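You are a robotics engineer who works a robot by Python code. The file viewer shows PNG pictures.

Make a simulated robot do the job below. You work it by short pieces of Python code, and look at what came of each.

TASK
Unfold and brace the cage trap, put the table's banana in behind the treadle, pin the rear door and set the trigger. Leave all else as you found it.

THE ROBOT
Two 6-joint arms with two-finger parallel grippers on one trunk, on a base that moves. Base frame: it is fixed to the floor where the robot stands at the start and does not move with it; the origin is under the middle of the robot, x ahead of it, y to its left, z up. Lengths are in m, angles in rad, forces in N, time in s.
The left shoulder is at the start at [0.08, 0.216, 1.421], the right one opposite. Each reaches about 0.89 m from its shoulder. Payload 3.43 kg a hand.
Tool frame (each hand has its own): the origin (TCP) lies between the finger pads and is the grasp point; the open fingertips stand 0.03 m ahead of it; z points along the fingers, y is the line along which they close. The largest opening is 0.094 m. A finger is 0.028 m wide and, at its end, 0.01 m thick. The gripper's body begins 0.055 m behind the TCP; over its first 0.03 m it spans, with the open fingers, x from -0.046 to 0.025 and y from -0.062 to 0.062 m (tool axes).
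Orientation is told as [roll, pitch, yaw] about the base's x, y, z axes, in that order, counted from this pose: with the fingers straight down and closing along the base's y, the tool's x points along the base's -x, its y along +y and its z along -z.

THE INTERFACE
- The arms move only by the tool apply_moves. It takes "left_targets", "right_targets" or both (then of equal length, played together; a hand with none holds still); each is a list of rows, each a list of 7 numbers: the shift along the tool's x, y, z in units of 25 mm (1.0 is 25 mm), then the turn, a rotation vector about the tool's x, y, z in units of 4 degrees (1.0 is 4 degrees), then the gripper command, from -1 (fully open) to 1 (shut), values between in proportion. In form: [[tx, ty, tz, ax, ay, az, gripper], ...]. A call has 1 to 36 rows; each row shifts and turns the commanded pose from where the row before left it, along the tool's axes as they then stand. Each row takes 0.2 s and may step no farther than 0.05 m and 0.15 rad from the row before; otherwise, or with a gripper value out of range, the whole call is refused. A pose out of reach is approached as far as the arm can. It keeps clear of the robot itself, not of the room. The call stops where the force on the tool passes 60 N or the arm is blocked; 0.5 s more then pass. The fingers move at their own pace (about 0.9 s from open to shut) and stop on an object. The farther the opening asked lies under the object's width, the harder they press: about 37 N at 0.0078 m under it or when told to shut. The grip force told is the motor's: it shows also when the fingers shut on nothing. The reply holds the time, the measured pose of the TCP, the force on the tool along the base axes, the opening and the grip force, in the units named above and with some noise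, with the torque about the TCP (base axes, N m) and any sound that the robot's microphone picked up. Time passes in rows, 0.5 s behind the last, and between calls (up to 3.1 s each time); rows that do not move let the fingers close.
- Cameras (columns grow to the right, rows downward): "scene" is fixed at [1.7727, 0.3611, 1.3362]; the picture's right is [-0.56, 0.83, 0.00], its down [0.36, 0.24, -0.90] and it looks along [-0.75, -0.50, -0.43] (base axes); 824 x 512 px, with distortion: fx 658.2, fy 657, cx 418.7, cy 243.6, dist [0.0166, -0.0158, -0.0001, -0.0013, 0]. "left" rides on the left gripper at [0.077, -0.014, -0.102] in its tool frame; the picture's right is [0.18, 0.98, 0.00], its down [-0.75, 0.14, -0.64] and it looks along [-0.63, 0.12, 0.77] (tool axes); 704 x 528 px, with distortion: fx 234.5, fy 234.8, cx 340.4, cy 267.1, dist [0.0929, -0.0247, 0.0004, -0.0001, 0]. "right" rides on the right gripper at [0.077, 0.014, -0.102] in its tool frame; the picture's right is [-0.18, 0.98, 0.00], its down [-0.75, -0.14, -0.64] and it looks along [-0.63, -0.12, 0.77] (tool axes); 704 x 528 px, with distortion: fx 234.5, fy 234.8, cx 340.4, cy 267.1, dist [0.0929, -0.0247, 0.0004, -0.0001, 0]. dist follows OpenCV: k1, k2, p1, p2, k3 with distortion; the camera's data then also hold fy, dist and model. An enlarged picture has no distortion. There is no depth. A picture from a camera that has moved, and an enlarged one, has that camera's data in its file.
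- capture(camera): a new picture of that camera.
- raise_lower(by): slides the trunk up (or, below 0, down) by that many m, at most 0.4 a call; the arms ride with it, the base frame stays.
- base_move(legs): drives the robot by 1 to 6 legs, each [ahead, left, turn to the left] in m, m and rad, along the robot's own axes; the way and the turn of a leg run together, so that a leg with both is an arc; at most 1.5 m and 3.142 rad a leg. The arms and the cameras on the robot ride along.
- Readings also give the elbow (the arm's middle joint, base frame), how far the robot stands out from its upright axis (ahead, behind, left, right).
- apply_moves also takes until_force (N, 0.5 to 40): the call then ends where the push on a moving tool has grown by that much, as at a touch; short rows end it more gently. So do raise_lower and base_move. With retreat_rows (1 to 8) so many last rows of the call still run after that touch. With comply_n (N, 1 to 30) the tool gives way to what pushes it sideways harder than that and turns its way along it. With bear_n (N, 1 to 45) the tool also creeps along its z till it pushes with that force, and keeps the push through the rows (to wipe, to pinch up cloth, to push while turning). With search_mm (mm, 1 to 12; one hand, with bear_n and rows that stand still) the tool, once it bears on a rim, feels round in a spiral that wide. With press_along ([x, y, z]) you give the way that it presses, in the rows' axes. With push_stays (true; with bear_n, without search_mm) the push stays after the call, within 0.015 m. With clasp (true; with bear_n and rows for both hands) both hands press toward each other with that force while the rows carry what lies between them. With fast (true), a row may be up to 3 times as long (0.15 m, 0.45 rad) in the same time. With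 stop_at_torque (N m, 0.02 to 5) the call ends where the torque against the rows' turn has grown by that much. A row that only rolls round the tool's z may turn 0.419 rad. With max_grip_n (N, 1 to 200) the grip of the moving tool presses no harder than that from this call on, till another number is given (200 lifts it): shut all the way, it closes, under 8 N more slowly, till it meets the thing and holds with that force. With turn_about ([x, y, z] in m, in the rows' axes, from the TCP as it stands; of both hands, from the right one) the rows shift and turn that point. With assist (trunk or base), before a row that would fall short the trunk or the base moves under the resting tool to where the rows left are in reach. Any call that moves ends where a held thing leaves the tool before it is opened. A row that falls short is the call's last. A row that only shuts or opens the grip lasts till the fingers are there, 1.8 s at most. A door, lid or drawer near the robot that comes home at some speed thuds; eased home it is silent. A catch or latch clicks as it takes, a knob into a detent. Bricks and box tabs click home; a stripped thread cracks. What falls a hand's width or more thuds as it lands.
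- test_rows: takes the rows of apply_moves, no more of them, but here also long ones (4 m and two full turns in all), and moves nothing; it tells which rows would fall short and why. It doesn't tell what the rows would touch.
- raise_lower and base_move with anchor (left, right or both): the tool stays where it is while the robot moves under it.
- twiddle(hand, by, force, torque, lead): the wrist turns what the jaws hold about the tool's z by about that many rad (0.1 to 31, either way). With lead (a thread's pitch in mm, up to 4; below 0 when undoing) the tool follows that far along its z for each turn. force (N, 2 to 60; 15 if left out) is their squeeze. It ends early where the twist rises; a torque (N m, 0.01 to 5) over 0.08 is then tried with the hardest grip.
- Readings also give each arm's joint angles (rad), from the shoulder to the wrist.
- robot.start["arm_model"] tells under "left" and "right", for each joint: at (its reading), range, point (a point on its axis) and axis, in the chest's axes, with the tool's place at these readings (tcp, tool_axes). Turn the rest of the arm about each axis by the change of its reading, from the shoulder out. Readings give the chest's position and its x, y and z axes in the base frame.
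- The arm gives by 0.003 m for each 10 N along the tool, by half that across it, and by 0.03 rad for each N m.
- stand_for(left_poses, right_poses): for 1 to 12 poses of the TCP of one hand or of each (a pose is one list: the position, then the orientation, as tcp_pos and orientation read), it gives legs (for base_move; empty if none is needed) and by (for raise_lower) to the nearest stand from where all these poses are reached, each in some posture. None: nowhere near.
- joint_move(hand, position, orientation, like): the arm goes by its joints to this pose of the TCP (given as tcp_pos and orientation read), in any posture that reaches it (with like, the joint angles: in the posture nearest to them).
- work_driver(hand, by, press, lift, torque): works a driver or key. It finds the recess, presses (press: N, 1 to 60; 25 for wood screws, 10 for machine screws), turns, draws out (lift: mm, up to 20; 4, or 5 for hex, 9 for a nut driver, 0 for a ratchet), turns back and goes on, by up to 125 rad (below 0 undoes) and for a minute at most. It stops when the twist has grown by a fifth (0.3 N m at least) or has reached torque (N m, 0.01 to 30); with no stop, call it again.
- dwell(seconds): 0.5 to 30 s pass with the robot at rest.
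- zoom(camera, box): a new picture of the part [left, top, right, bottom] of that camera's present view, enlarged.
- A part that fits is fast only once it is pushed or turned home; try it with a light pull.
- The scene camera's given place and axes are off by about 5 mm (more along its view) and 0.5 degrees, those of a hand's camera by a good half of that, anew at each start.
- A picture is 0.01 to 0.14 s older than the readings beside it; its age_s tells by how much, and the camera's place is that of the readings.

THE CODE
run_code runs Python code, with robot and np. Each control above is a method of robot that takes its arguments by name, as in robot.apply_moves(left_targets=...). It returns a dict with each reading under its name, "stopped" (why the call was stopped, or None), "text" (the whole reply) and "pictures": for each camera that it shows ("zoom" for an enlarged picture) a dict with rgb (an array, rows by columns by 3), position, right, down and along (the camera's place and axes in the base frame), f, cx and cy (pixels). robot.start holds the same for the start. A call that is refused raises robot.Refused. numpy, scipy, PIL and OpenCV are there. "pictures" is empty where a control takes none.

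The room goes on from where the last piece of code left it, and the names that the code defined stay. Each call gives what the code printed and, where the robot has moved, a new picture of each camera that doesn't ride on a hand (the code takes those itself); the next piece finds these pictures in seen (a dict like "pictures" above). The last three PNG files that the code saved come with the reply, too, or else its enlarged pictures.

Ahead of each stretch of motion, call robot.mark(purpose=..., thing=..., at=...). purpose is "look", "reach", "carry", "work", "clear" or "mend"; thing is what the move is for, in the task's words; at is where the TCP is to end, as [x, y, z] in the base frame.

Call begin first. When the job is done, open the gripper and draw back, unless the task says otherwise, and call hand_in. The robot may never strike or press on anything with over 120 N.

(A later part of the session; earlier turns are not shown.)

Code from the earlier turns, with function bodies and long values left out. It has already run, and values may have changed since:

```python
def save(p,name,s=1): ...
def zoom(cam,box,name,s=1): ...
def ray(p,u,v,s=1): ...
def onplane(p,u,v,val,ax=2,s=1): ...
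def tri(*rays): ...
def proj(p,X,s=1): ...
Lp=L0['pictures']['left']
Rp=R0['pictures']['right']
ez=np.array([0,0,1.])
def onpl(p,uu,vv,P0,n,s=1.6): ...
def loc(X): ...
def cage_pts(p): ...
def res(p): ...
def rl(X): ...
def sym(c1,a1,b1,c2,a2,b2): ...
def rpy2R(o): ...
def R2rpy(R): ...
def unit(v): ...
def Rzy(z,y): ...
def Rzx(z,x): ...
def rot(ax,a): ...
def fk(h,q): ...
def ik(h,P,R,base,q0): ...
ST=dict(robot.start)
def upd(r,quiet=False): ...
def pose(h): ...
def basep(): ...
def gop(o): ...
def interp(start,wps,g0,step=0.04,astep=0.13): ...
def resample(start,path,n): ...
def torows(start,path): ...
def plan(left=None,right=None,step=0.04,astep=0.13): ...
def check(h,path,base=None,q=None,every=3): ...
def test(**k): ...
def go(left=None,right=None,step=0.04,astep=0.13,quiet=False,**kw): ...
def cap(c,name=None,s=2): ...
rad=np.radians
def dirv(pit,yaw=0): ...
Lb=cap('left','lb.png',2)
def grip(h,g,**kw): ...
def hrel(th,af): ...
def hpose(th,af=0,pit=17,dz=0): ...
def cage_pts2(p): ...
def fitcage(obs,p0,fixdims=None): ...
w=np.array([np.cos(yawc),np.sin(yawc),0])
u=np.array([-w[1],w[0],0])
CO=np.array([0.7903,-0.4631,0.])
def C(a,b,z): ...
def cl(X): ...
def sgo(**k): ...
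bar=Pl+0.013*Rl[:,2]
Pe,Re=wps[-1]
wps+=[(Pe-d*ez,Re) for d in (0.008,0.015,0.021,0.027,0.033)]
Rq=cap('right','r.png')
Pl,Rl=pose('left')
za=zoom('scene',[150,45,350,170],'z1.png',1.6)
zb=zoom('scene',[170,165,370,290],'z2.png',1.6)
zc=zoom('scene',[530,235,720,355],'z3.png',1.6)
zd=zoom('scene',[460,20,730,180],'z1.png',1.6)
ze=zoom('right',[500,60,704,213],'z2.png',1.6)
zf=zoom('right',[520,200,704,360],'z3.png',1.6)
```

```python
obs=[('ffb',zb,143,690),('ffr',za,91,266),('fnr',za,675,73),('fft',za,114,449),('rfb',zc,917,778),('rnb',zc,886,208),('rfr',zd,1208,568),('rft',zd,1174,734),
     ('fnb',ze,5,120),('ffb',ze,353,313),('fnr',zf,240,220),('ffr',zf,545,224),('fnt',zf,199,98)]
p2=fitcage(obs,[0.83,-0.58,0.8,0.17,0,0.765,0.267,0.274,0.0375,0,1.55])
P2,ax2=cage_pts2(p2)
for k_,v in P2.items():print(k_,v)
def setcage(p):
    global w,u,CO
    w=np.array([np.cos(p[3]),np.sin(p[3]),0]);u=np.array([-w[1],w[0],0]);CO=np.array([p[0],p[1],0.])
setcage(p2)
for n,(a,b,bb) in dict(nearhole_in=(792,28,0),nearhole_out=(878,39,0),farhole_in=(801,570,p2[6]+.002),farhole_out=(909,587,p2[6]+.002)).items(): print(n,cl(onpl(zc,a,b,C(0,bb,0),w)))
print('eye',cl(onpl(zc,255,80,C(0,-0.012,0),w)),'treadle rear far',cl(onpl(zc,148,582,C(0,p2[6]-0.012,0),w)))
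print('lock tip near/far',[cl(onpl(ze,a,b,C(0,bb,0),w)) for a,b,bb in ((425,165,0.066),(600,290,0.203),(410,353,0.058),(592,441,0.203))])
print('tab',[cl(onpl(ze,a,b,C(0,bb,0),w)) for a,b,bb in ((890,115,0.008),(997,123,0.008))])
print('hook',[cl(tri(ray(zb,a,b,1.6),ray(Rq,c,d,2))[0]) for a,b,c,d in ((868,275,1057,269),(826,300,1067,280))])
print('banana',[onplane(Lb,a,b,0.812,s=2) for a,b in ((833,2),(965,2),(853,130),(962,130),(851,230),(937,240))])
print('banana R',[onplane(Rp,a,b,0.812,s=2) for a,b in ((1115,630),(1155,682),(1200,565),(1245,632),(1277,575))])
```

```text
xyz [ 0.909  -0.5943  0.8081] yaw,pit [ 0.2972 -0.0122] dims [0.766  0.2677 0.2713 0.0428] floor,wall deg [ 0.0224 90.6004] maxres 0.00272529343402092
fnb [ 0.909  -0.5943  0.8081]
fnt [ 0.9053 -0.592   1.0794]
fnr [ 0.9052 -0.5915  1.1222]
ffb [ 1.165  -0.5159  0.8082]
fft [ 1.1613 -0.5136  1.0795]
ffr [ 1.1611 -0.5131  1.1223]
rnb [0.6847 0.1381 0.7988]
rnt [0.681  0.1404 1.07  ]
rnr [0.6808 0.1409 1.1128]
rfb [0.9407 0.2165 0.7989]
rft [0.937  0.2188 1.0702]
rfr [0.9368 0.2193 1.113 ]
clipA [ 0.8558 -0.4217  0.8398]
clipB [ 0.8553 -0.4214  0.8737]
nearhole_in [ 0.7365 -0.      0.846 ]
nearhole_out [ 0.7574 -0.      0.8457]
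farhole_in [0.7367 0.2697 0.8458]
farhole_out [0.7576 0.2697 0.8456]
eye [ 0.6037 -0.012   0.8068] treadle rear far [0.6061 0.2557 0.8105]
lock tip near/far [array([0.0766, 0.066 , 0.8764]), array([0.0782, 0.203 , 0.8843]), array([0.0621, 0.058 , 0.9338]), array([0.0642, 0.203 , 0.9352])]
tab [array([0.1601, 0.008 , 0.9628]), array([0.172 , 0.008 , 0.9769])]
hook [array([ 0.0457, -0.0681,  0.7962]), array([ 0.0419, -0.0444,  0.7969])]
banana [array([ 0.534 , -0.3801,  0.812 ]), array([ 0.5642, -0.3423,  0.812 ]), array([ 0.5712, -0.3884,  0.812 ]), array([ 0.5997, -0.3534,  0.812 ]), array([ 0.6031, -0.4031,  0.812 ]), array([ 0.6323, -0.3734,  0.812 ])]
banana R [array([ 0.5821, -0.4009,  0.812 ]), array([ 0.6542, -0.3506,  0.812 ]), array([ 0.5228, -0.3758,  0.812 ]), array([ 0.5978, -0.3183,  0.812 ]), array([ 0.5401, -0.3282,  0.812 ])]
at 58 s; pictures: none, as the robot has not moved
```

```python
def hdir(deg): return np.array([np.cos(rad(deg)),np.sin(rad(deg)),0])
def Rdown(yaw,tilt=0,tdir=None):
    tdir=yaw if tdir is None else tdir
    return rot(hdir(tdir+90),-rad(tilt))@rpy2R([0,0,rad(yaw)])
BG=np.array([0.58,-0.3695,0.831])
kb=dict(left=[([0.76,-0.36,1.25],Rdown(-15,55,-30),gop(0.075)),([0.66,-0.40,1.05],Rdown(-20,26,-45)),(BG+[0.005,-0.005,0.075],Rdown(-20,5,-55))],step=0.048)
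q=check('left',plan(**kb)['left'],every=2);test(**kb)
q=check('left',[(BG,Rdown(-20),0)],q=q)
yawd=np.degrees(p2[3])
RP=rot(w,-rad(26))@Rdown(yawd);print(RP[:,2]@u)
PP=C(0.692,0.145,0.829)-0.018*RP[:,2]
B3=[0.20,0.12,0,1.351]
q=check('left',[(PP+0.2*u-0.15*w+0.05*ez,RP,0),(PP+0.14*u+0.04*ez,RP,0),(PP+0.015*ez,RP,0),(PP,RP,0)],B3,q=[0,0.5,0,1.2,0,-1.5,0],every=1)
print(ST['stands out'])
```

```text
left 0 [ 0.858 -0.183  1.339] q [ 0.35  0.61  0.    2.44 -0.62 -1.75  1.56] err 0.000 elb [ 0.6  -0.18  1.08] wr [ 0.66 -0.21  1.39]
left 2 [ 0.842 -0.21   1.325] q [ 0.31  0.56  0.    2.49 -0.53 -1.74  1.36] err 0.000 elb [ 0.59 -0.18  1.06] wr [ 0.64 -0.21  1.38]
left 4 [ 0.828 -0.237  1.311] q [ 0.27  0.52  0.    2.52 -0.45 -1.75  1.16] err 0.000 elb [ 0.57 -0.18  1.06] wr [ 0.63 -0.22  1.37]
left 6 [ 0.812 -0.265  1.298] q [ 0.24  0.5   0.    2.53 -0.37 -1.79  0.97] err 0.000 elb [ 0.56 -0.18  1.05] wr [ 0.62 -0.22  1.36]
left 8 [ 0.798 -0.292  1.284] q [ 0.2   0.49  0.    2.53 -0.31 -1.84  0.77] err 0.000 elb [ 0.56 -0.19  1.05] wr [ 0.62 -0.23  1.36]
left 10 [ 0.782 -0.319  1.27 ] q [ 0.15  0.5   0.    2.51 -0.26 -1.91  0.58] err 0.000 elb [ 0.55 -0.2   1.05] wr [ 0.61 -0.25  1.36]
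left 12 [ 0.768 -0.346  1.257] q [ 0.1   0.53  0.    2.47 -0.23 -1.99  0.4 ] err 0.000 elb [ 0.55 -0.21  1.06] wr [ 0.61 -0.26  1.37]
left 13 [ 0.76 -0.36  1.25] q [ 0.07  0.53  0.    2.44 -0.22 -2.01  0.31] err 0.002 elb [ 0.55 -0.21  1.06] wr [ 0.61 -0.28  1.36]
left 14 [ 0.74  -0.368  1.21 ] q [ 0.04  0.45  0.    2.44 -0.21 -2.01  0.35] err 0.006 elb [ 0.53 -0.2   1.04] wr [ 0.61 -0.29  1.34]
left 15 [ 0.72  -0.376  1.17 ] q [ 0.    0.37  0.    2.42 -0.19 -2.01  0.39] err 0.007 elb [ 0.5  -0.19  1.03] wr [ 0.6  -0.3   1.31]
left 16 [ 0.7   -0.384  1.13 ] q [-0.03  0.3   0.    2.38 -0.16 -2.01  0.44] err 0.007 elb [ 0.49 -0.17  1.02] wr [ 0.6  -0.31  1.29]
left 17 [ 0.68  -0.392  1.09 ] q [-0.06  0.25  0.    2.33 -0.12 -2.01  0.49] err 0.006 elb [ 0.47 -0.16  1.01] wr [ 0.6  -0.32  1.26]
left 18 [ 0.66 -0.4   1.05] q [-0.09  0.21  0.    2.26 -0.07 -2.01  0.54] err 0.004 elb [ 0.46 -0.15  1.  ] wr [ 0.6  -0.33  1.23]
left 19 [ 0.641 -0.394  1.014] q [-0.11  0.15  0.    2.23 -0.06 -2.01  0.57] err 0.003 elb [ 0.45 -0.14  1.  ] wr [ 0.59 -0.34  1.2 ]
left 20 [ 0.622 -0.387  0.978] q [-0.14  0.11  0.    2.17 -0.05 -2.01  0.6 ] err 0.002 elb [ 0.44 -0.13  1.  ] wr [ 0.58 -0.35  1.17]
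left 22 [ 0.585 -0.374  0.906] q [-0.18  0.04  0.    2.03 -0.01 -1.98  0.67] err 0.000 elb [ 0.42 -0.11  0.99] wr [ 0.57 -0.36  1.11]
23 left hand would fall short: row 14, 16 (row 14: joint 5 at its end (1 is at the shoulder); short by 0.007 m and 0.052 rad; another posture of the arm reaches the last pose; with assist the robot looks for a place from which the rows are in reach)
left 0 [ 0.58  -0.37   0.831] q [-0.18  0.01  0.    1.82 -0.   -1.83  0.68] err 0.000 elb [ 0.42 -0.1   0.99] wr [ 0.58 -0.37  1.04]
-0.4383711467890774
left 0 [0.641 0.265 0.895] q [ 0.04 -0.02  0.    2.    0.45 -1.83  0.4 ] err 0.000 elb [0.31 0.34 0.99] wr [0.61 0.35 1.08]
left 1 [0.802 0.251 0.885] q [ 0.    0.41  0.    1.39  0.43 -1.65  0.36] err 0.000 elb [0.46 0.34 1.03] wr [0.78 0.34 1.07]
left 2 [0.843 0.117 0.86 ] q [-0.24  0.6   0.    1.    0.39 -1.37  0.51] err 0.000 elb [0.51 0.28 1.07] wr [0.82 0.2  1.04]
left 3 [0.843 0.117 0.845] q [-0.24  0.6   0.    0.94  0.4  -1.32  0.48] err 0.000 elb [0.51 0.28 1.07] wr [0.82 0.2  1.03]
[0.593, 0.348, 0.535, 0.347]
at 58 s; pictures: scene
```

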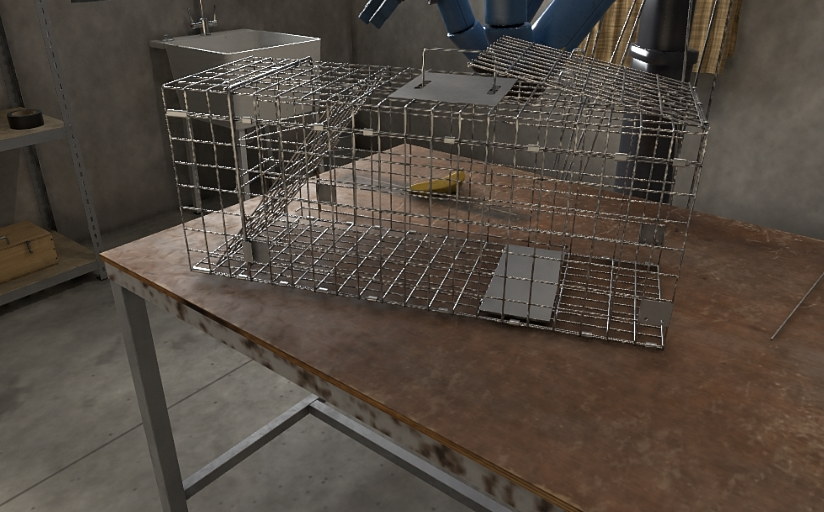

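```python
robot.mark(purpose='reach',thing='banana',at=[float(v) for v in BG])
r=sgo(left=[([0.76,-0.36,1.25],Rdown(-15,62,-30),gop(0.075)),([0.66,-0.40,1.05],Rdown(-20,31,-45)),(BG+[0.005,-0.005,0.075],Rdown(-20,6,-55))],step=0.048,astep=0.145)
Lq=cap('left','l.png');zq=zoom('scene',[380,120,520,215],'z1.png',1.6)
print(proj(Lq,[BG[0],BG[1],0.813],2))
```

```text
stopped: None | base [0.1799, -0.1467, -0.839] chest z 1.3514
  left [0.5838, -0.3738, 0.9068] [-0.058, -0.083, -0.345] F [0.8, 0.0, 0.1] T [0.0, -0.02, -0.01] open 0.0752 0.1 q [-0.185, 0.026, 0.0, 2.049, -0.007, -1.977, 0.677] elb [0.4197, -0.1064, 0.9894]
  right [0.4577, -0.6417, 1.1587] [0.03, -0.717, -0.674] F [-1.2, 0.0, -0.6] T [0.03, 0.02, -0.01] open 0.094 0.0 q [-0.187, 0.431, 0.0, 2.295, 0.023, -2.007, 0.023] elb [0.218, -0.462, 1.038]
  >> left joints allow a turn about the tool's z of: [3.665, -2.269]
[[706.9163 354.9818]]
at 62 s; pictures: scene, l.png, z1.png
```

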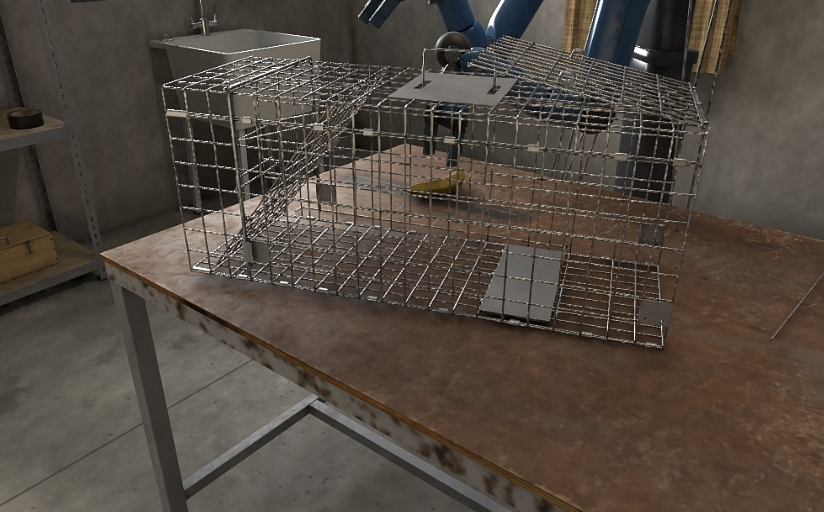

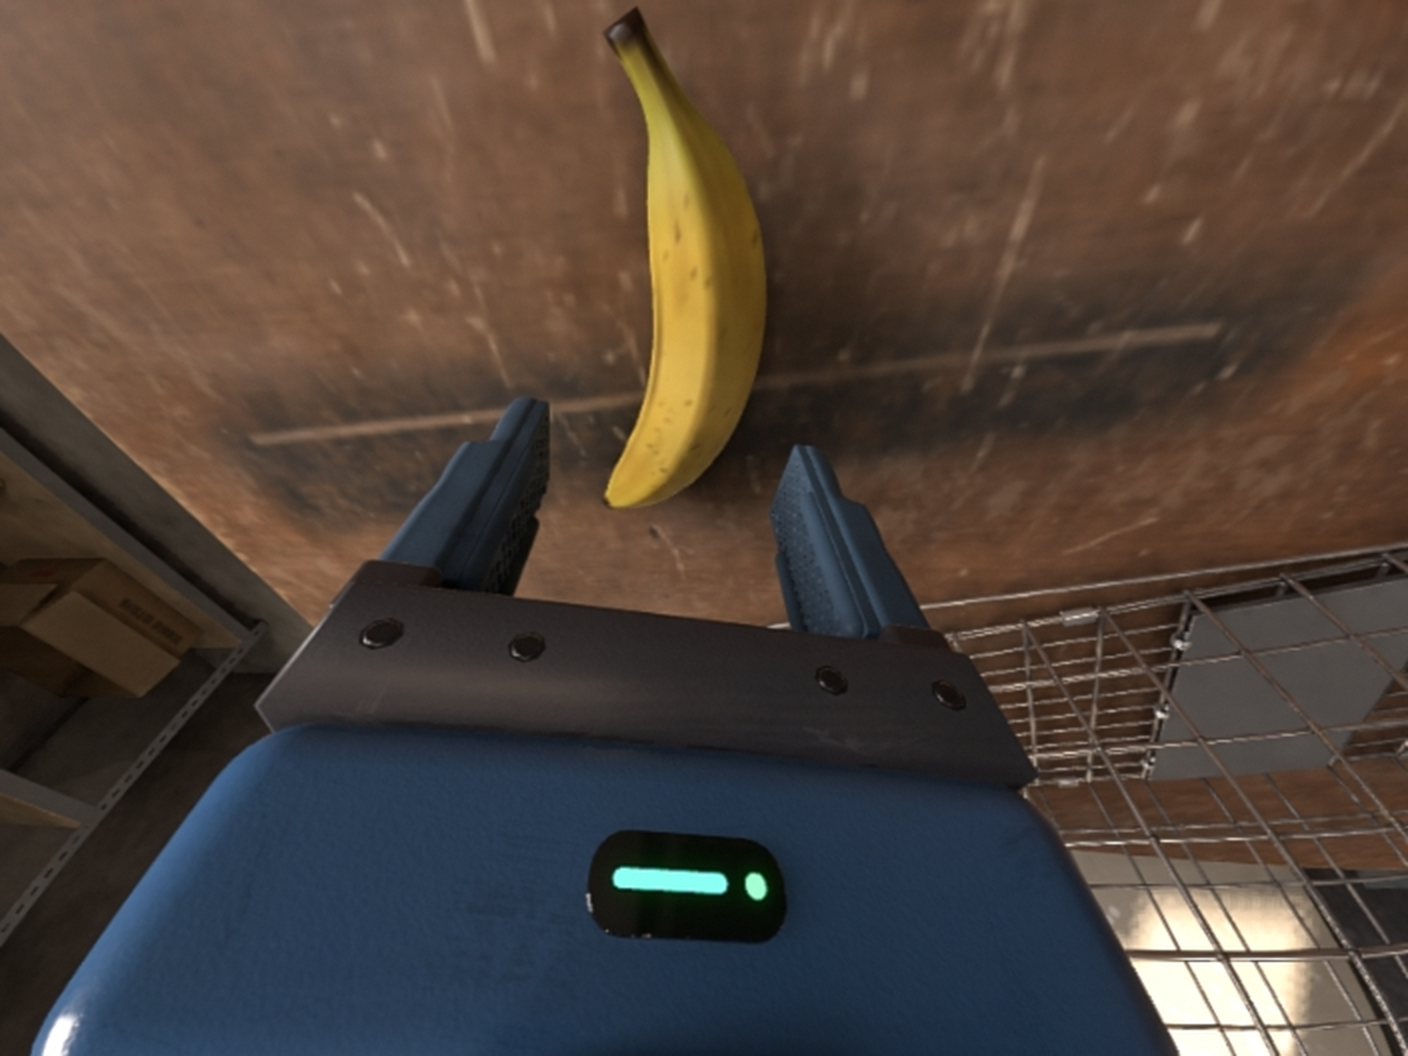

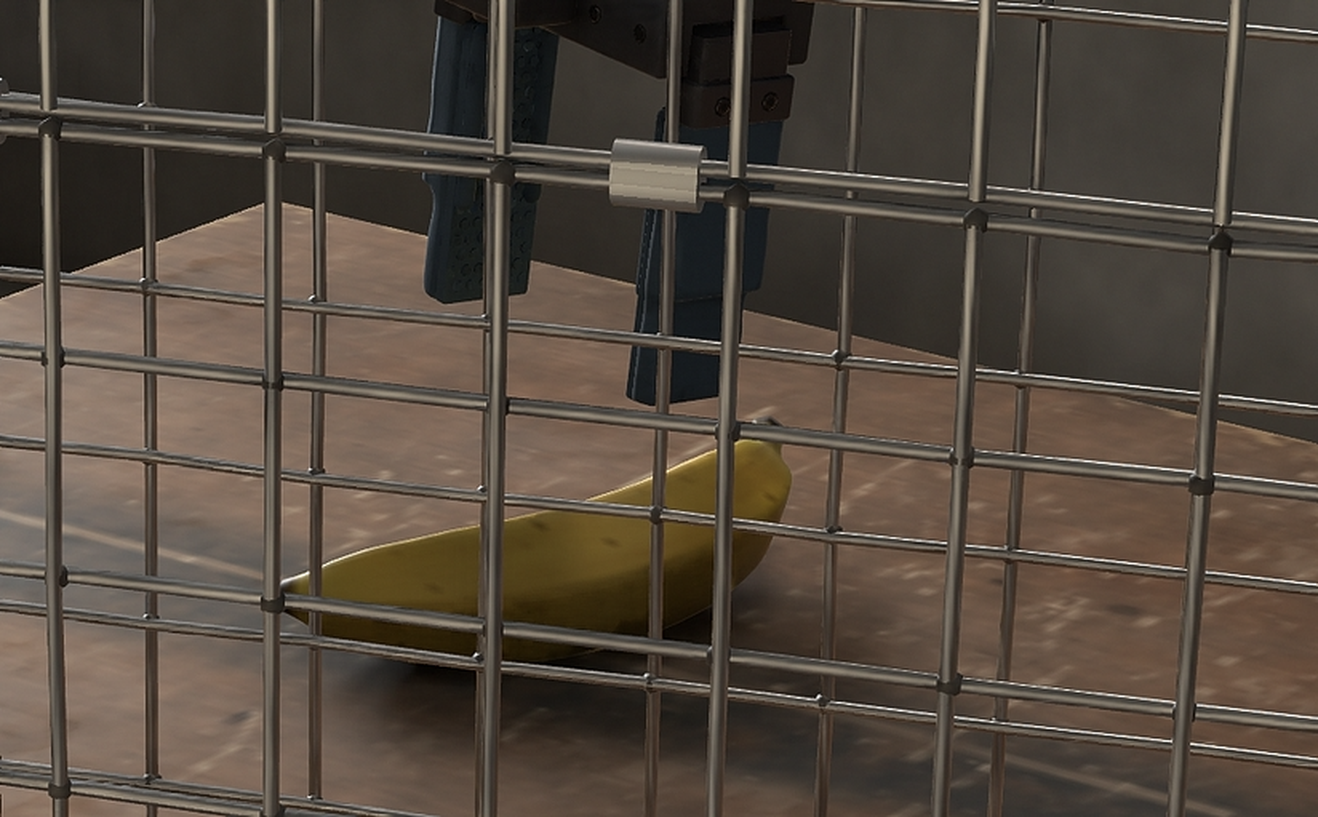

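```python
print(tri(ray(Lq,252,442,2),ray(Lb,552,454,2),ray(Rq,888,123,2)),tri(ray(Lq,1219,329,2),ray(Lp,222,373,2)))
r=sgo(left=[(BG+0.03*ez,Rdown(-20),None,0.03),(BG,Rdown(-20),None,0.015)])
r=grip('left',1.,max_grip_n=15)
robot.mark(purpose='carry',thing='banana',at=[float(v) for v in PP])
B3=[0.20,0.09,0,1.351]
for tg in ([0.52,-0.40,0.90],):
    b0=basep();rel=rot(ez,-b0[2])@(np.array(tg)-[b0[0],b0[1],0]);print('rel',rel)
```

```text
(array([ 0.5998, -0.6079,  0.8014]), [0.0026, 0.0032, 0.0045]) (array([ 0.6089, -0.1791,  0.7971]), [0.0018, 0.0018])
stopped: None | base [0.1799, -0.1467, -0.839] chest z 1.3514
  left [0.5784, -0.371, 0.8315] [0.0, -0.001, -0.355] F [-0.1, -0.5, -0.3] T [-0.04, -0.04, -0.02] open 0.0752 0.1 q [-0.188, 0.014, 0.0, 1.822, -0.002, -1.834, 0.677] elb [0.4163, -0.0996, 0.9868]
  right [0.4577, -0.6416, 1.1587] [0.03, -0.717, -0.674] F [0.6, 0.1, -0.4] T [0.02, 0.0, 0.0] open 0.094 0.0 q [-0.187, 0.431, 0.0, 2.295, 0.023, -2.009, 0.023] elb [0.218, -0.462, 1.038]
  >> left joints allow a turn about the tool's z of: [3.665, -2.269]
stopped: None | base [0.1799, -0.1467, -0.839] chest z 1.3514
  left [0.5786, -0.3711, 0.8317] [0.002, 0.0, -0.355] F [-0.4, 0.3, 1.4] T [0.0, -0.01, -0.03] open 0.0184 13.0 q [-0.188, 0.016, 0.0, 1.82, -0.002, -1.836, 0.677] elb [0.4163, -0.0996, 0.9868]
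  right [0.4575, -0.6416, 1.1588] [0.03, -0.717, -0.674] F [-0.7, 0.3, -0.5] T [-0.03, 0.02, -0.01] open 0.094 0.1 q [-0.187, 0.431, 0.0, 2.295, 0.023, -2.007, 0.023] elb [0.218, -0.462, 1.038]
  >> left_mean force: [-0.09, 0.13, 0.1]
  >> right_mean force: [0.02, 0.1, -0.03]
  >> left joints allow a turn about the tool's z of: [3.665, -2.269]
rel [0.4149 0.0862 0.9   ]
at 67 s; pictures: scene
```

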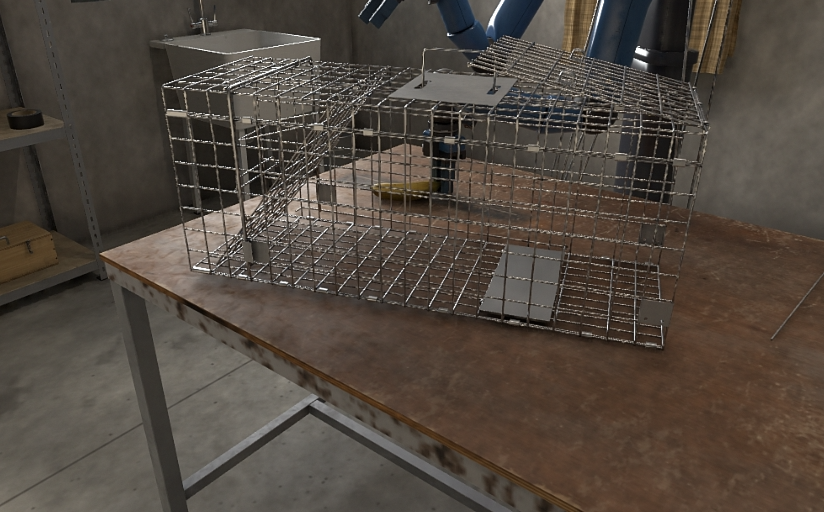

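```python
Lq2=cap('left','l.png');zq=zoom('scene',[350,130,490,225],'z1.png',1.6)
```

```text
at 67 s; pictures: l.png, z1.png
```

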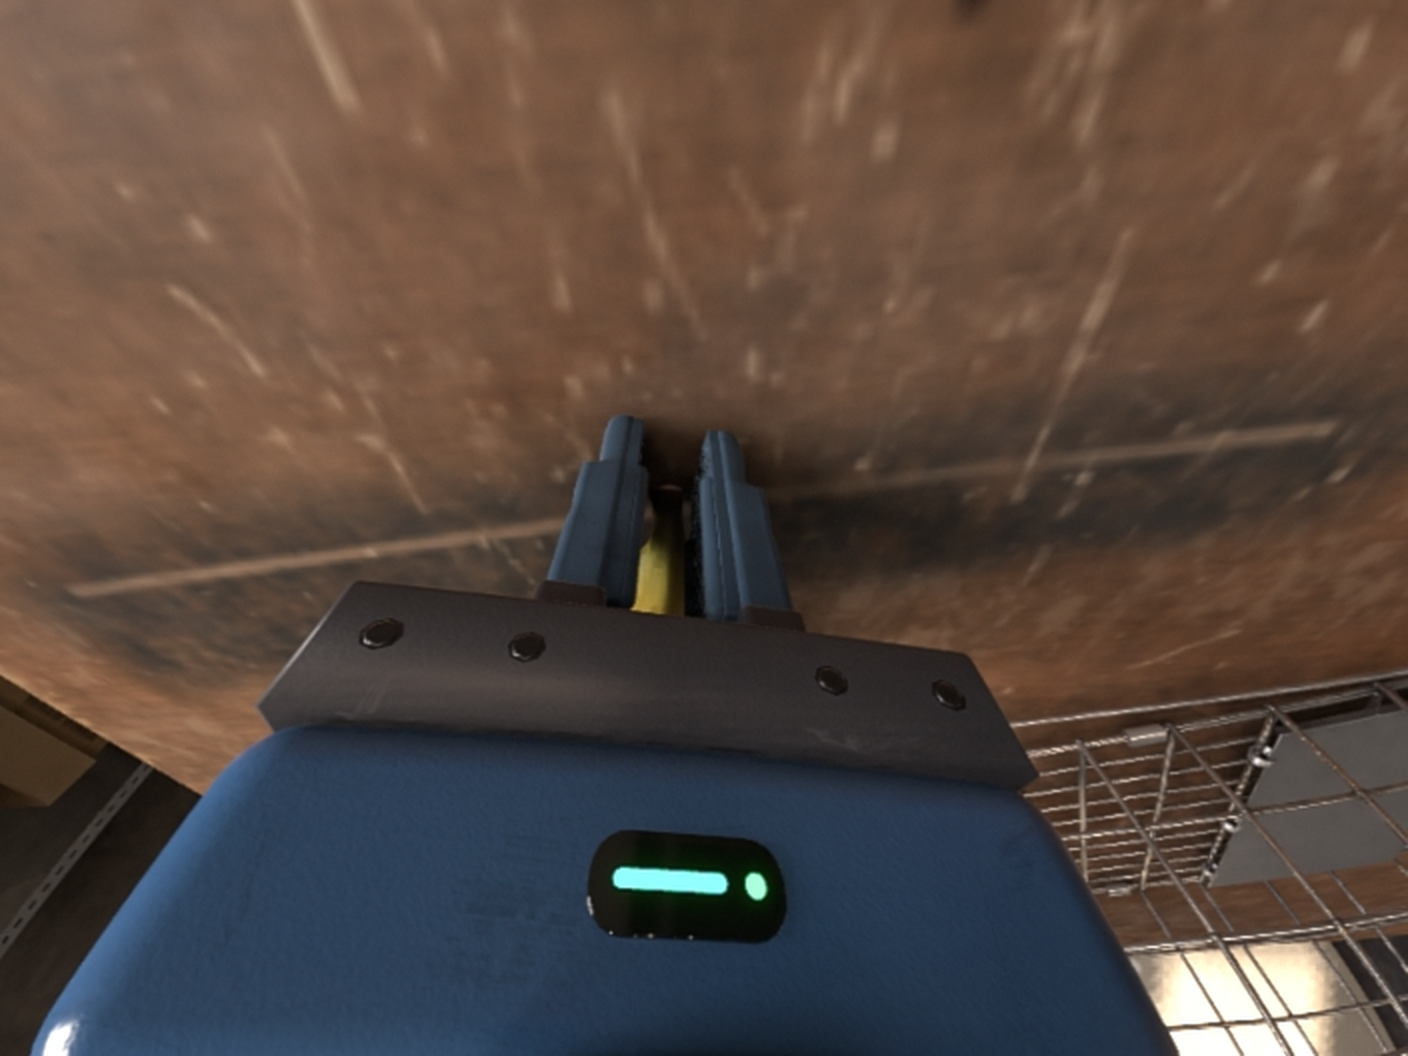

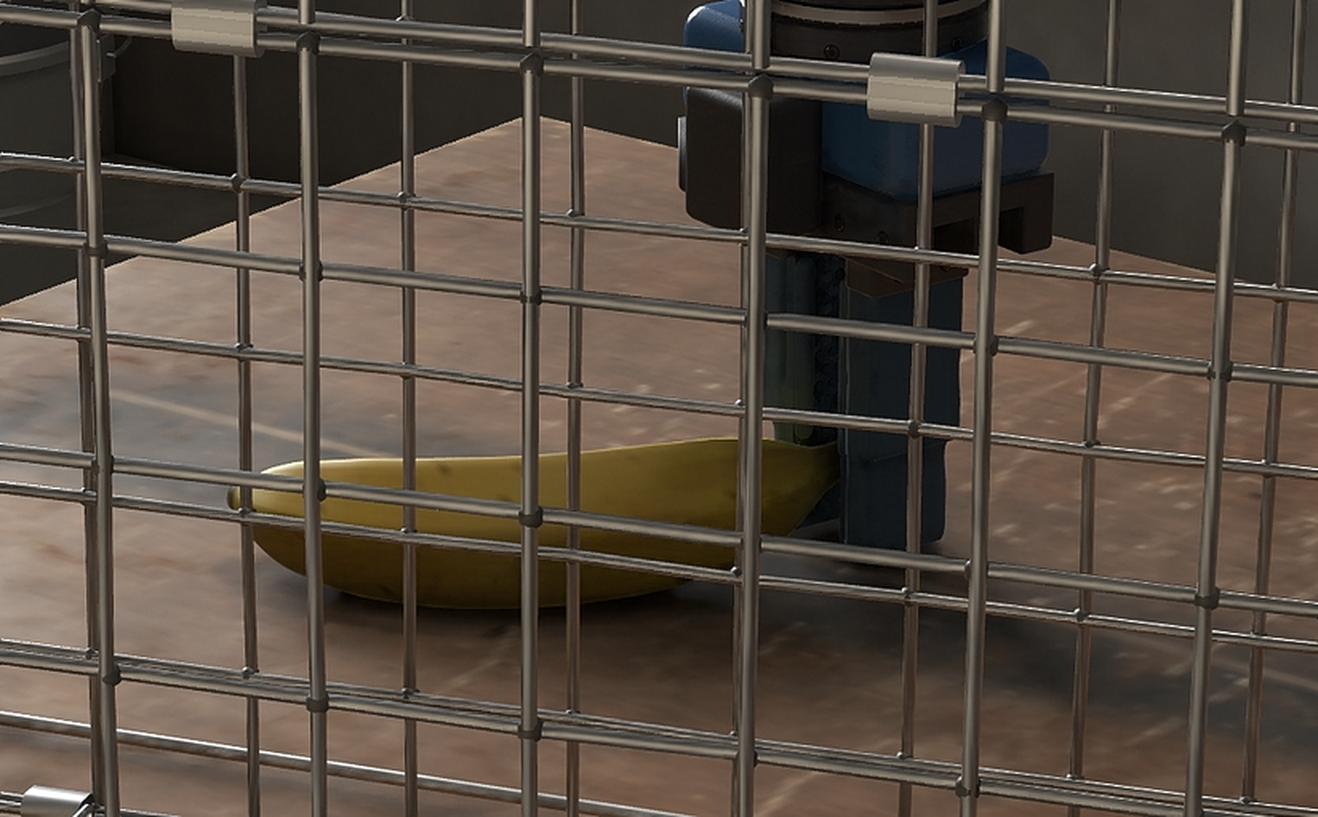

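```python
print(onplane(zq,230,497,0.815,s=1.6),onplane(zq,520,530,0.813,s=1.6))
robot.mark(purpose='mend',thing='banana (grip it anew)',at=[0.655,-0.40,0.827])
r=grip('left',gop(0.075))
r=sgo(left=[(BG+[0.015,-0.006,0.03],Rdown(-22)),([0.65,-0.405,0.885],Rdown(-30))])
Lq2=cap('left','l.png');zq=zoom('scene',[350,130,490,225],'z1.png',1.6)
```

```text
[ 0.6965 -0.491   0.815 ] [ 0.6699 -0.4184  0.813 ]
stopped: None | base [0.1799, -0.1467, -0.839] chest z 1.3514
  left [0.5788, -0.3714, 0.8319] [0.003, 0.0, -0.353] F [-0.4, 0.3, -0.7] T [-0.01, -0.03, -0.05] open 0.0754 0.0 q [-0.188, 0.016, 0.0, 1.82, -0.002, -1.838, 0.677] elb [0.4187, -0.0986, 0.9922]
  right [0.4577, -0.6417, 1.1587] [0.03, -0.717, -0.674] F [0.3, 0.0, -0.5] T [0.0, -0.04, 0.02] open 0.094 0.0 q [-0.187, 0.431, 0.0, 2.295, 0.023, -2.007, 0.023] elb [0.218, -0.462, 1.038]
  >> left_mean force: [-0.09, 0.15, 0.17]
  >> right_mean force: [-0.03, -0.03, -0.22]
  >> left joints allow a turn about the tool's z of: [3.665, -2.269]
stopped: None | base [0.1799, -0.1467, -0.839] chest z 1.3521
  left [0.6519, -0.4027, 0.8859] [-0.003, 0.0, -0.525] F [-0.8, 0.0, -1.1] T [0.02, 0.0, 0.0] open 0.0754 0.0 q [-0.08, 0.223, 0.0, 1.733, 0.003, -1.953, 0.4] elb [0.4656, -0.1557, 1.0085]
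  right [0.4562, -0.6402, 1.1582] [0.03, -0.717, -0.674] F [-0.1, 0.4, -0.1] T [-0.02, 0.0, 0.02] open 0.094 0.0 q [-0.187, 0.431, 0.0, 2.295, 0.023, -2.007, 0.023] elb [0.218, -0.462, 1.038]
  >> left joints allow a turn about the tool's z of: [3.316, -2.618]
at 69 s; pictures: scene, l.png, z1.png
```

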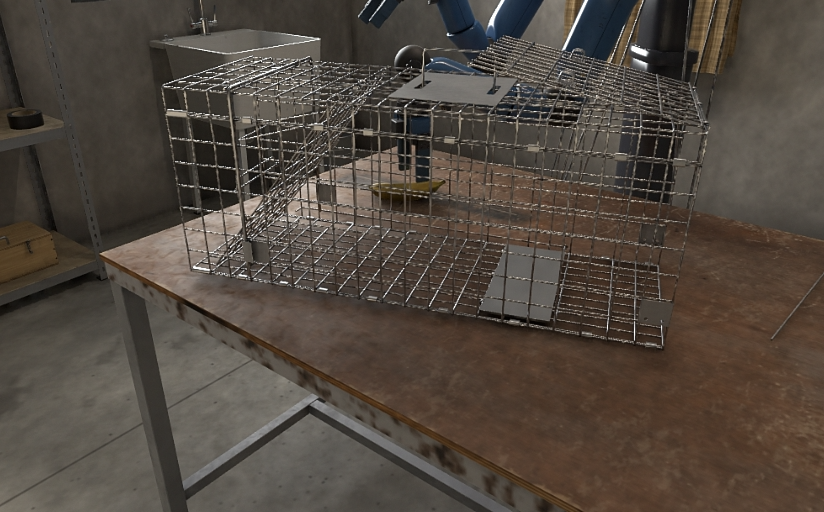

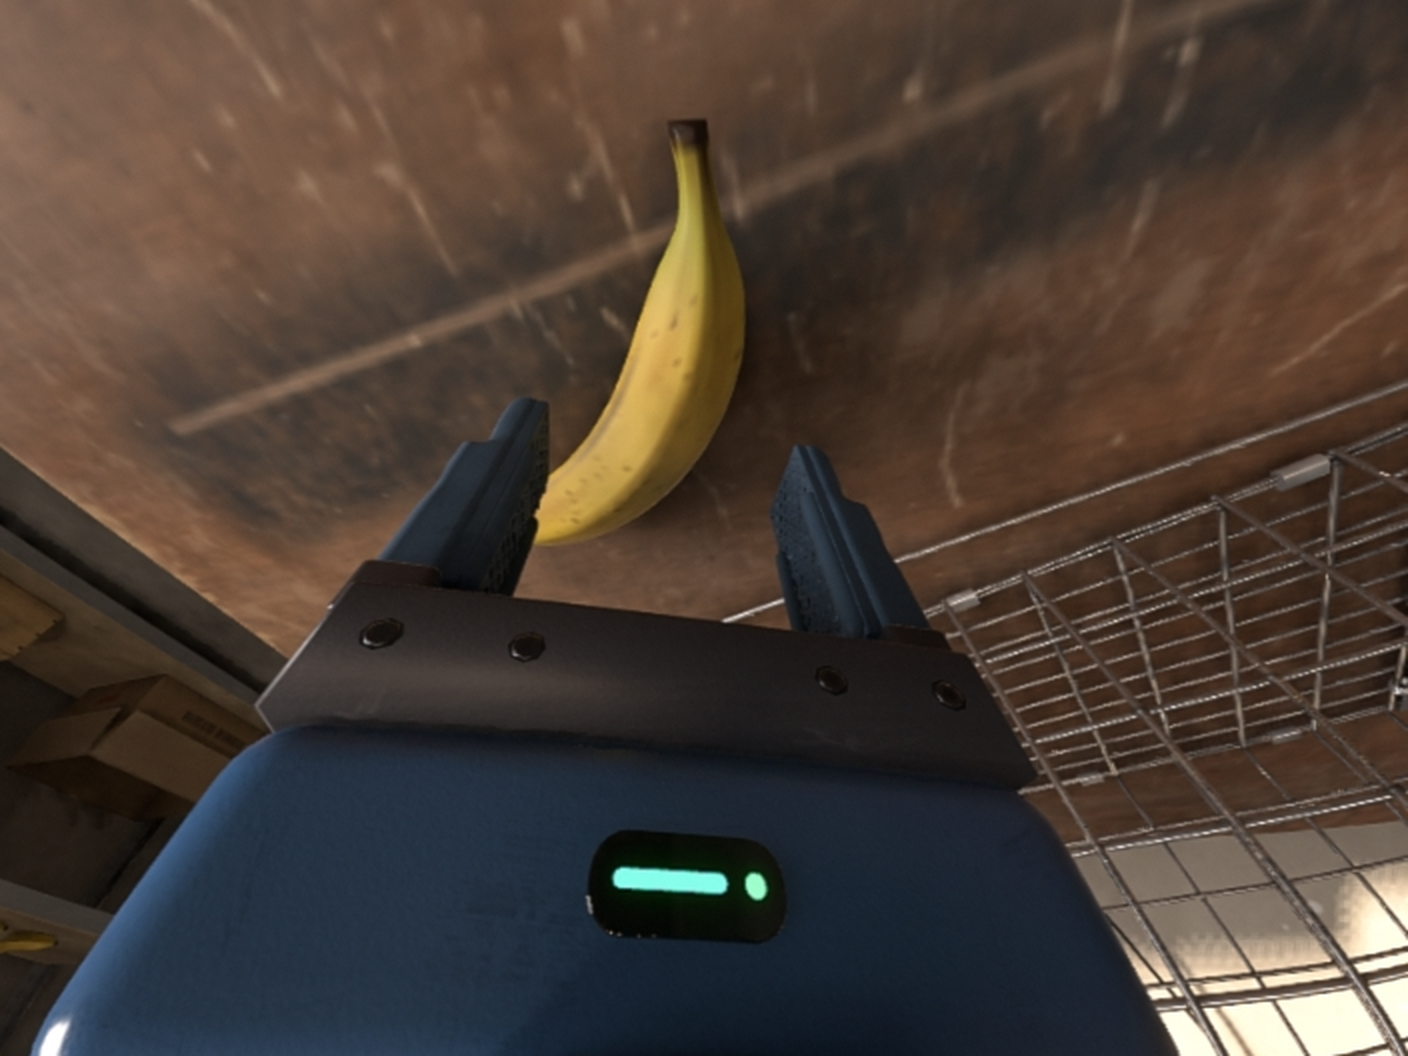

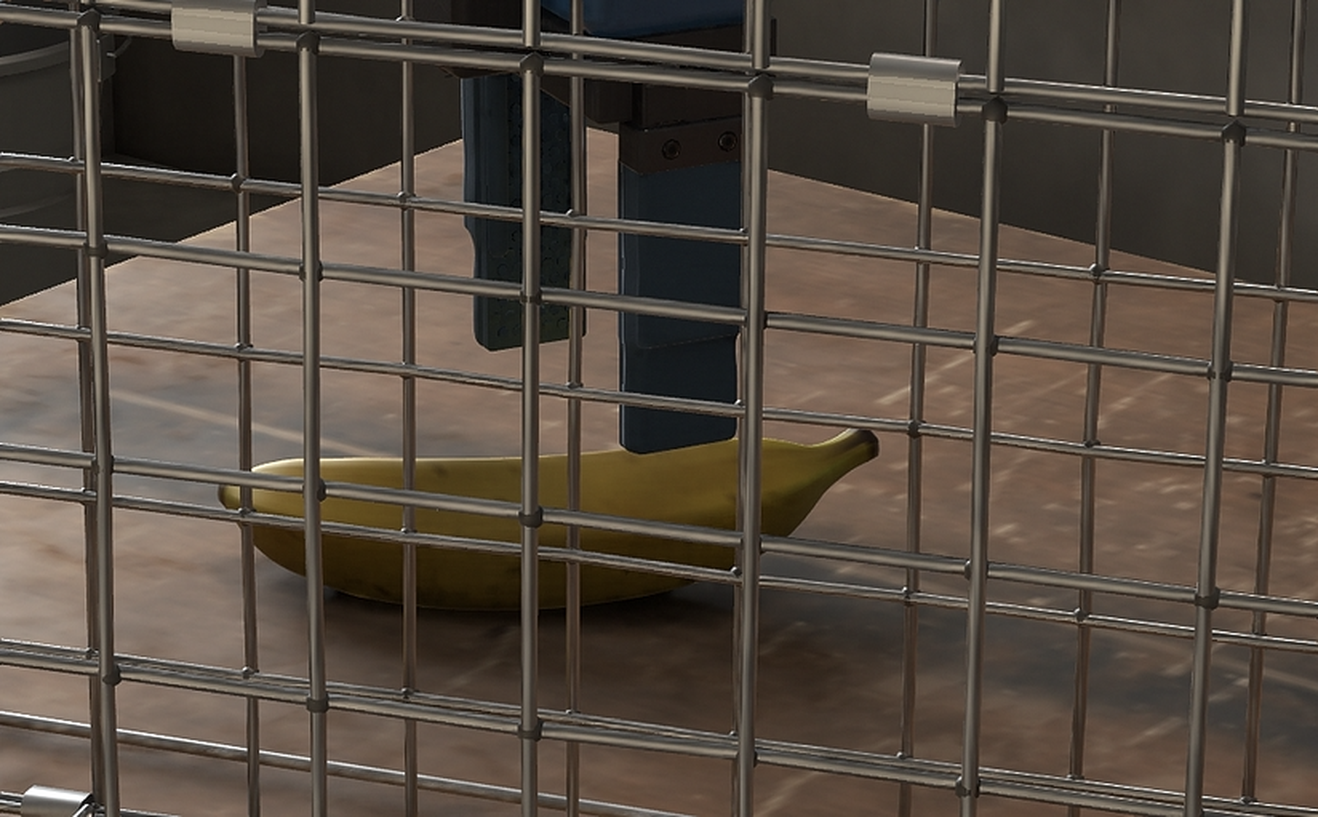

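```python
le=[(677,230),(655,280),(637,330),(620,380),(598,425),(570,457)];ri=[(727,230),(742,285),(744,345),(730,400),(705,452),(668,495),(625,525)]
LE=np.array([onplane(Lq2,a,b,0.814,s=2) for a,b in le]);RI=np.array([onplane(Lq2,a,b,0.812,s=2) for a,b in ri])
print(LE,RI,tri(ray(Lq2,688,126,2),ray(zq,872,442,1.6)))
ax=hdir(-48);ay=hdir(42)
print(np.c_[LE@ax,LE@ay],np.c_[RI@ax,RI@ay])
```

```text
[[ 0.5992 -0.3875  0.814 ]
 [ 0.6092 -0.3988  0.814 ]
 [ 0.6213 -0.4104  0.814 ]
 [ 0.6354 -0.4234  0.814 ]
 [ 0.6492 -0.4394  0.814 ]
 [ 0.6587 -0.4571  0.814 ]] [[ 0.6046 -0.373   0.812 ]
 [ 0.6207 -0.3723  0.812 ]
 [ 0.6394 -0.3763  0.812 ]
 [ 0.6575 -0.3865  0.812 ]
 [ 0.6762 -0.4027  0.812 ]
 [ 0.6918 -0.4253  0.812 ]
 [ 0.7015 -0.451   0.812 ]] (array([ 0.577 , -0.3742,  0.8175]), [0.0031, 0.0031])
[[0.6889 0.186 ]
 [0.704  0.1859]
 [0.7207 0.1871]
 [0.7398 0.1889]
 [0.7609 0.1885]
 [0.7804 0.1836]] [[0.6817 0.1998]
 [0.6919 0.2121]
 [0.7074 0.2234]
 [0.7272 0.23  ]
 [0.7517 0.2331]
 [0.779  0.2295]
 [0.8045 0.2195]]
at 69 s; pictures: none, as the robot has not moved
```

```python
BG=0.751*ax+0.211*ay+0.8285*ez
r=sgo(left=[(BG+0.03*ez,Rdown(-48)),(BG,Rdown(-48),gop(0.06),0.015)])
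r=grip('left',1.,max_grip_n=5)
Lq2=cap('left','l.png');zq=zoom('scene',[350,130,490,225],'z1.png',1.6)
```

```text
stopped: None | base [0.1799, -0.1467, -0.839] chest z 1.3521
  left [0.6562, -0.4172, 0.8298] [0.0, 0.001, -0.84] F [0.2, 1.0, 6.5] T [-0.07, 0.2, -0.04] open 0.0603 0.1 q [-0.091, 0.237, 0.0, 1.536, 0.0, -1.773, 0.094] elb [0.4664, -0.1636, 1.0109]
  right [0.4563, -0.6403, 1.158] [0.03, -0.717, -0.674] F [0.4, -0.4, 0.0] T [-0.02, 0.05, -0.07] open 0.094 0.1 q [-0.187, 0.429, 0.0, 2.295, 0.023, -2.007, 0.023] elb [0.218, -0.462, 1.038]
  >> left joints allow a turn about the tool's z of: [2.967, -2.793]
stopped: None | base [0.1799, -0.1467, -0.839] chest z 1.3521
  left [0.656, -0.4173, 0.8298] [0.0, -0.001, -0.834] F [-0.4, 2.2, 7.1] T [0.15, -0.01, -0.01] open 0.0417 3.3 q [-0.091, 0.237, 0.0, 1.534, 0.0, -1.773, 0.099] elb [0.4661, -0.1604, 1.0066]
  right [0.456, -0.6402, 1.1583] [0.034, -0.72, -0.673] F [-0.2, 0.2, 0.8] T [0.03, 0.01, -0.01] open 0.094 0.1 q [-0.187, 0.431, 0.0, 2.295, 0.023, -2.007, 0.023] elb [0.218, -0.462, 1.038]
  >> left_mean force: [-0.43, 0.74, 6.32]
  >> right_mean force: [0.05, -0.02, 0.12]
  >> left joints allow a turn about the tool's z of: [2.967, -2.793]
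at 73 s; pictures: scene, l.png, z1.png
```

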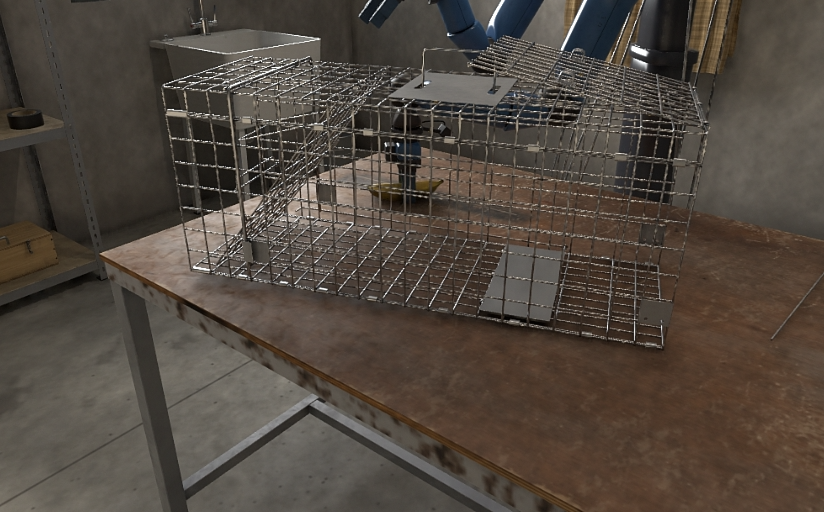

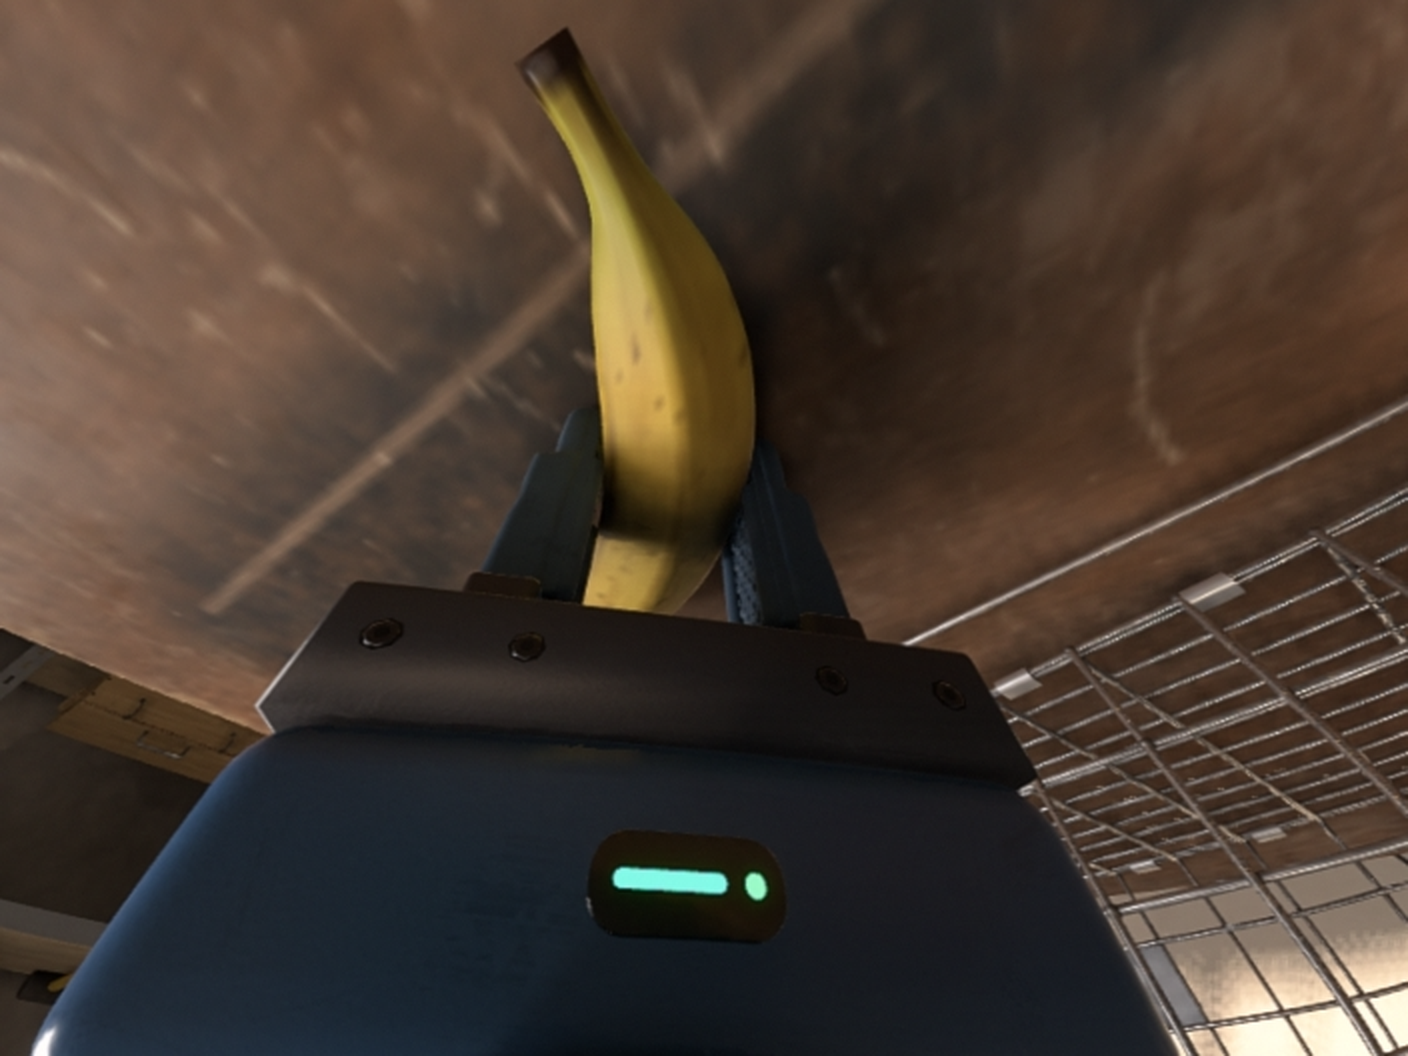

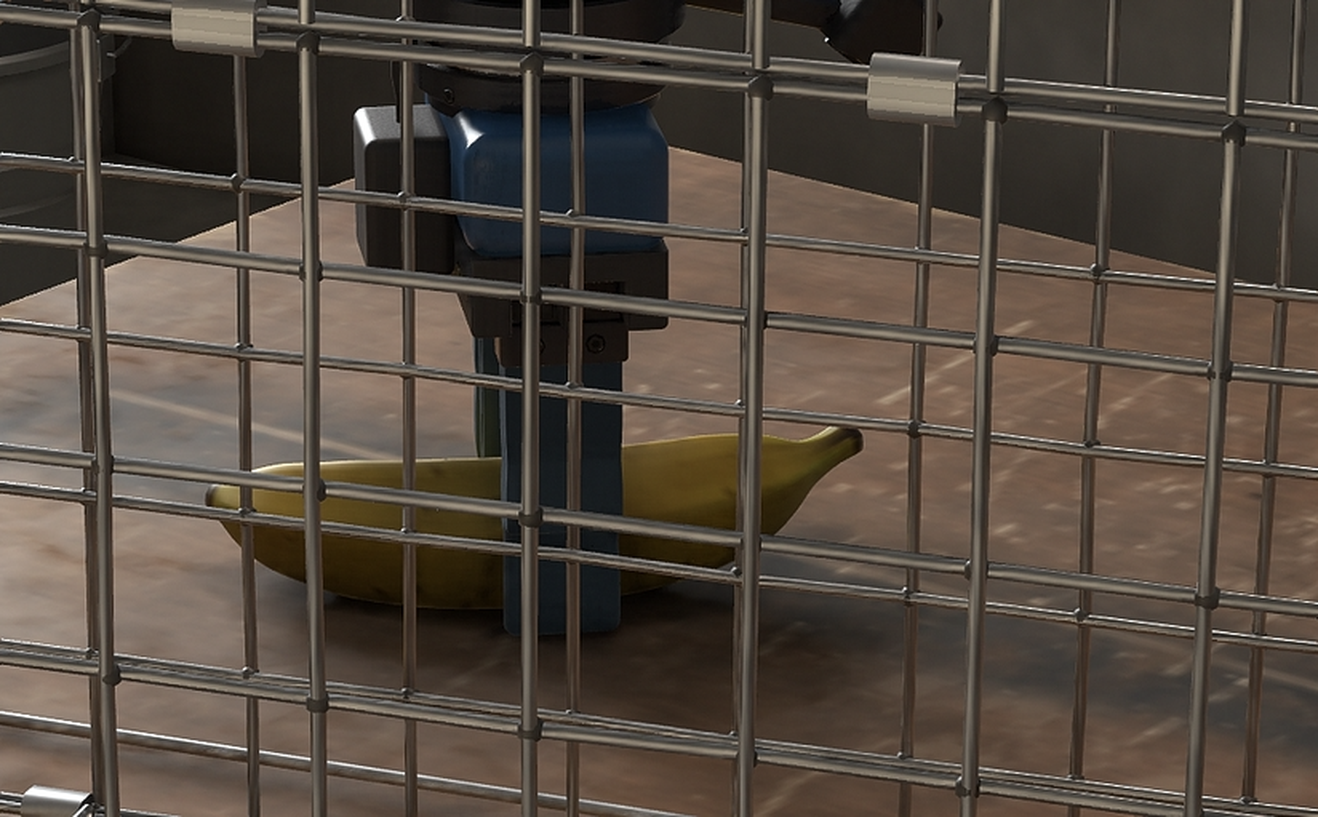

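```python
robot.mark(purpose='carry',thing='banana',at=[float(v) for v in PP])
Pl,Rl=pose('left')
r=sgo(left=[(Pl+0.012*ez,Rl),(Pl+0.03*ez,Rl)])
Lq3=cap('left','l.png')
```

```text
stopped: None | base [0.1799, -0.1467, -0.839] chest z 1.3521
  left [0.6574, -0.4179, 0.8585] [0.0, -0.001, -0.833] F [0.8, -0.7, -0.5] T [0.03, -0.02, 0.0] open 0.0417 2.4 q [-0.089, 0.248, 0.0, 1.609, 0.0, -1.857, 0.099] elb [0.4704, -0.1651, 1.0077]
  right [0.4563, -0.6405, 1.1584] [0.032, -0.717, -0.675] F [-0.8, -0.2, 0.7] T [-0.03, -0.03, -0.03] open 0.094 0.0 q [-0.187, 0.431, 0.0, 2.295, 0.023, -2.009, 0.023] elb [0.2214, -0.4644, 1.0364]
  >> left joints allow a turn about the tool's z of: [2.967, -2.793]
at 74 s; pictures: scene, l.png
```

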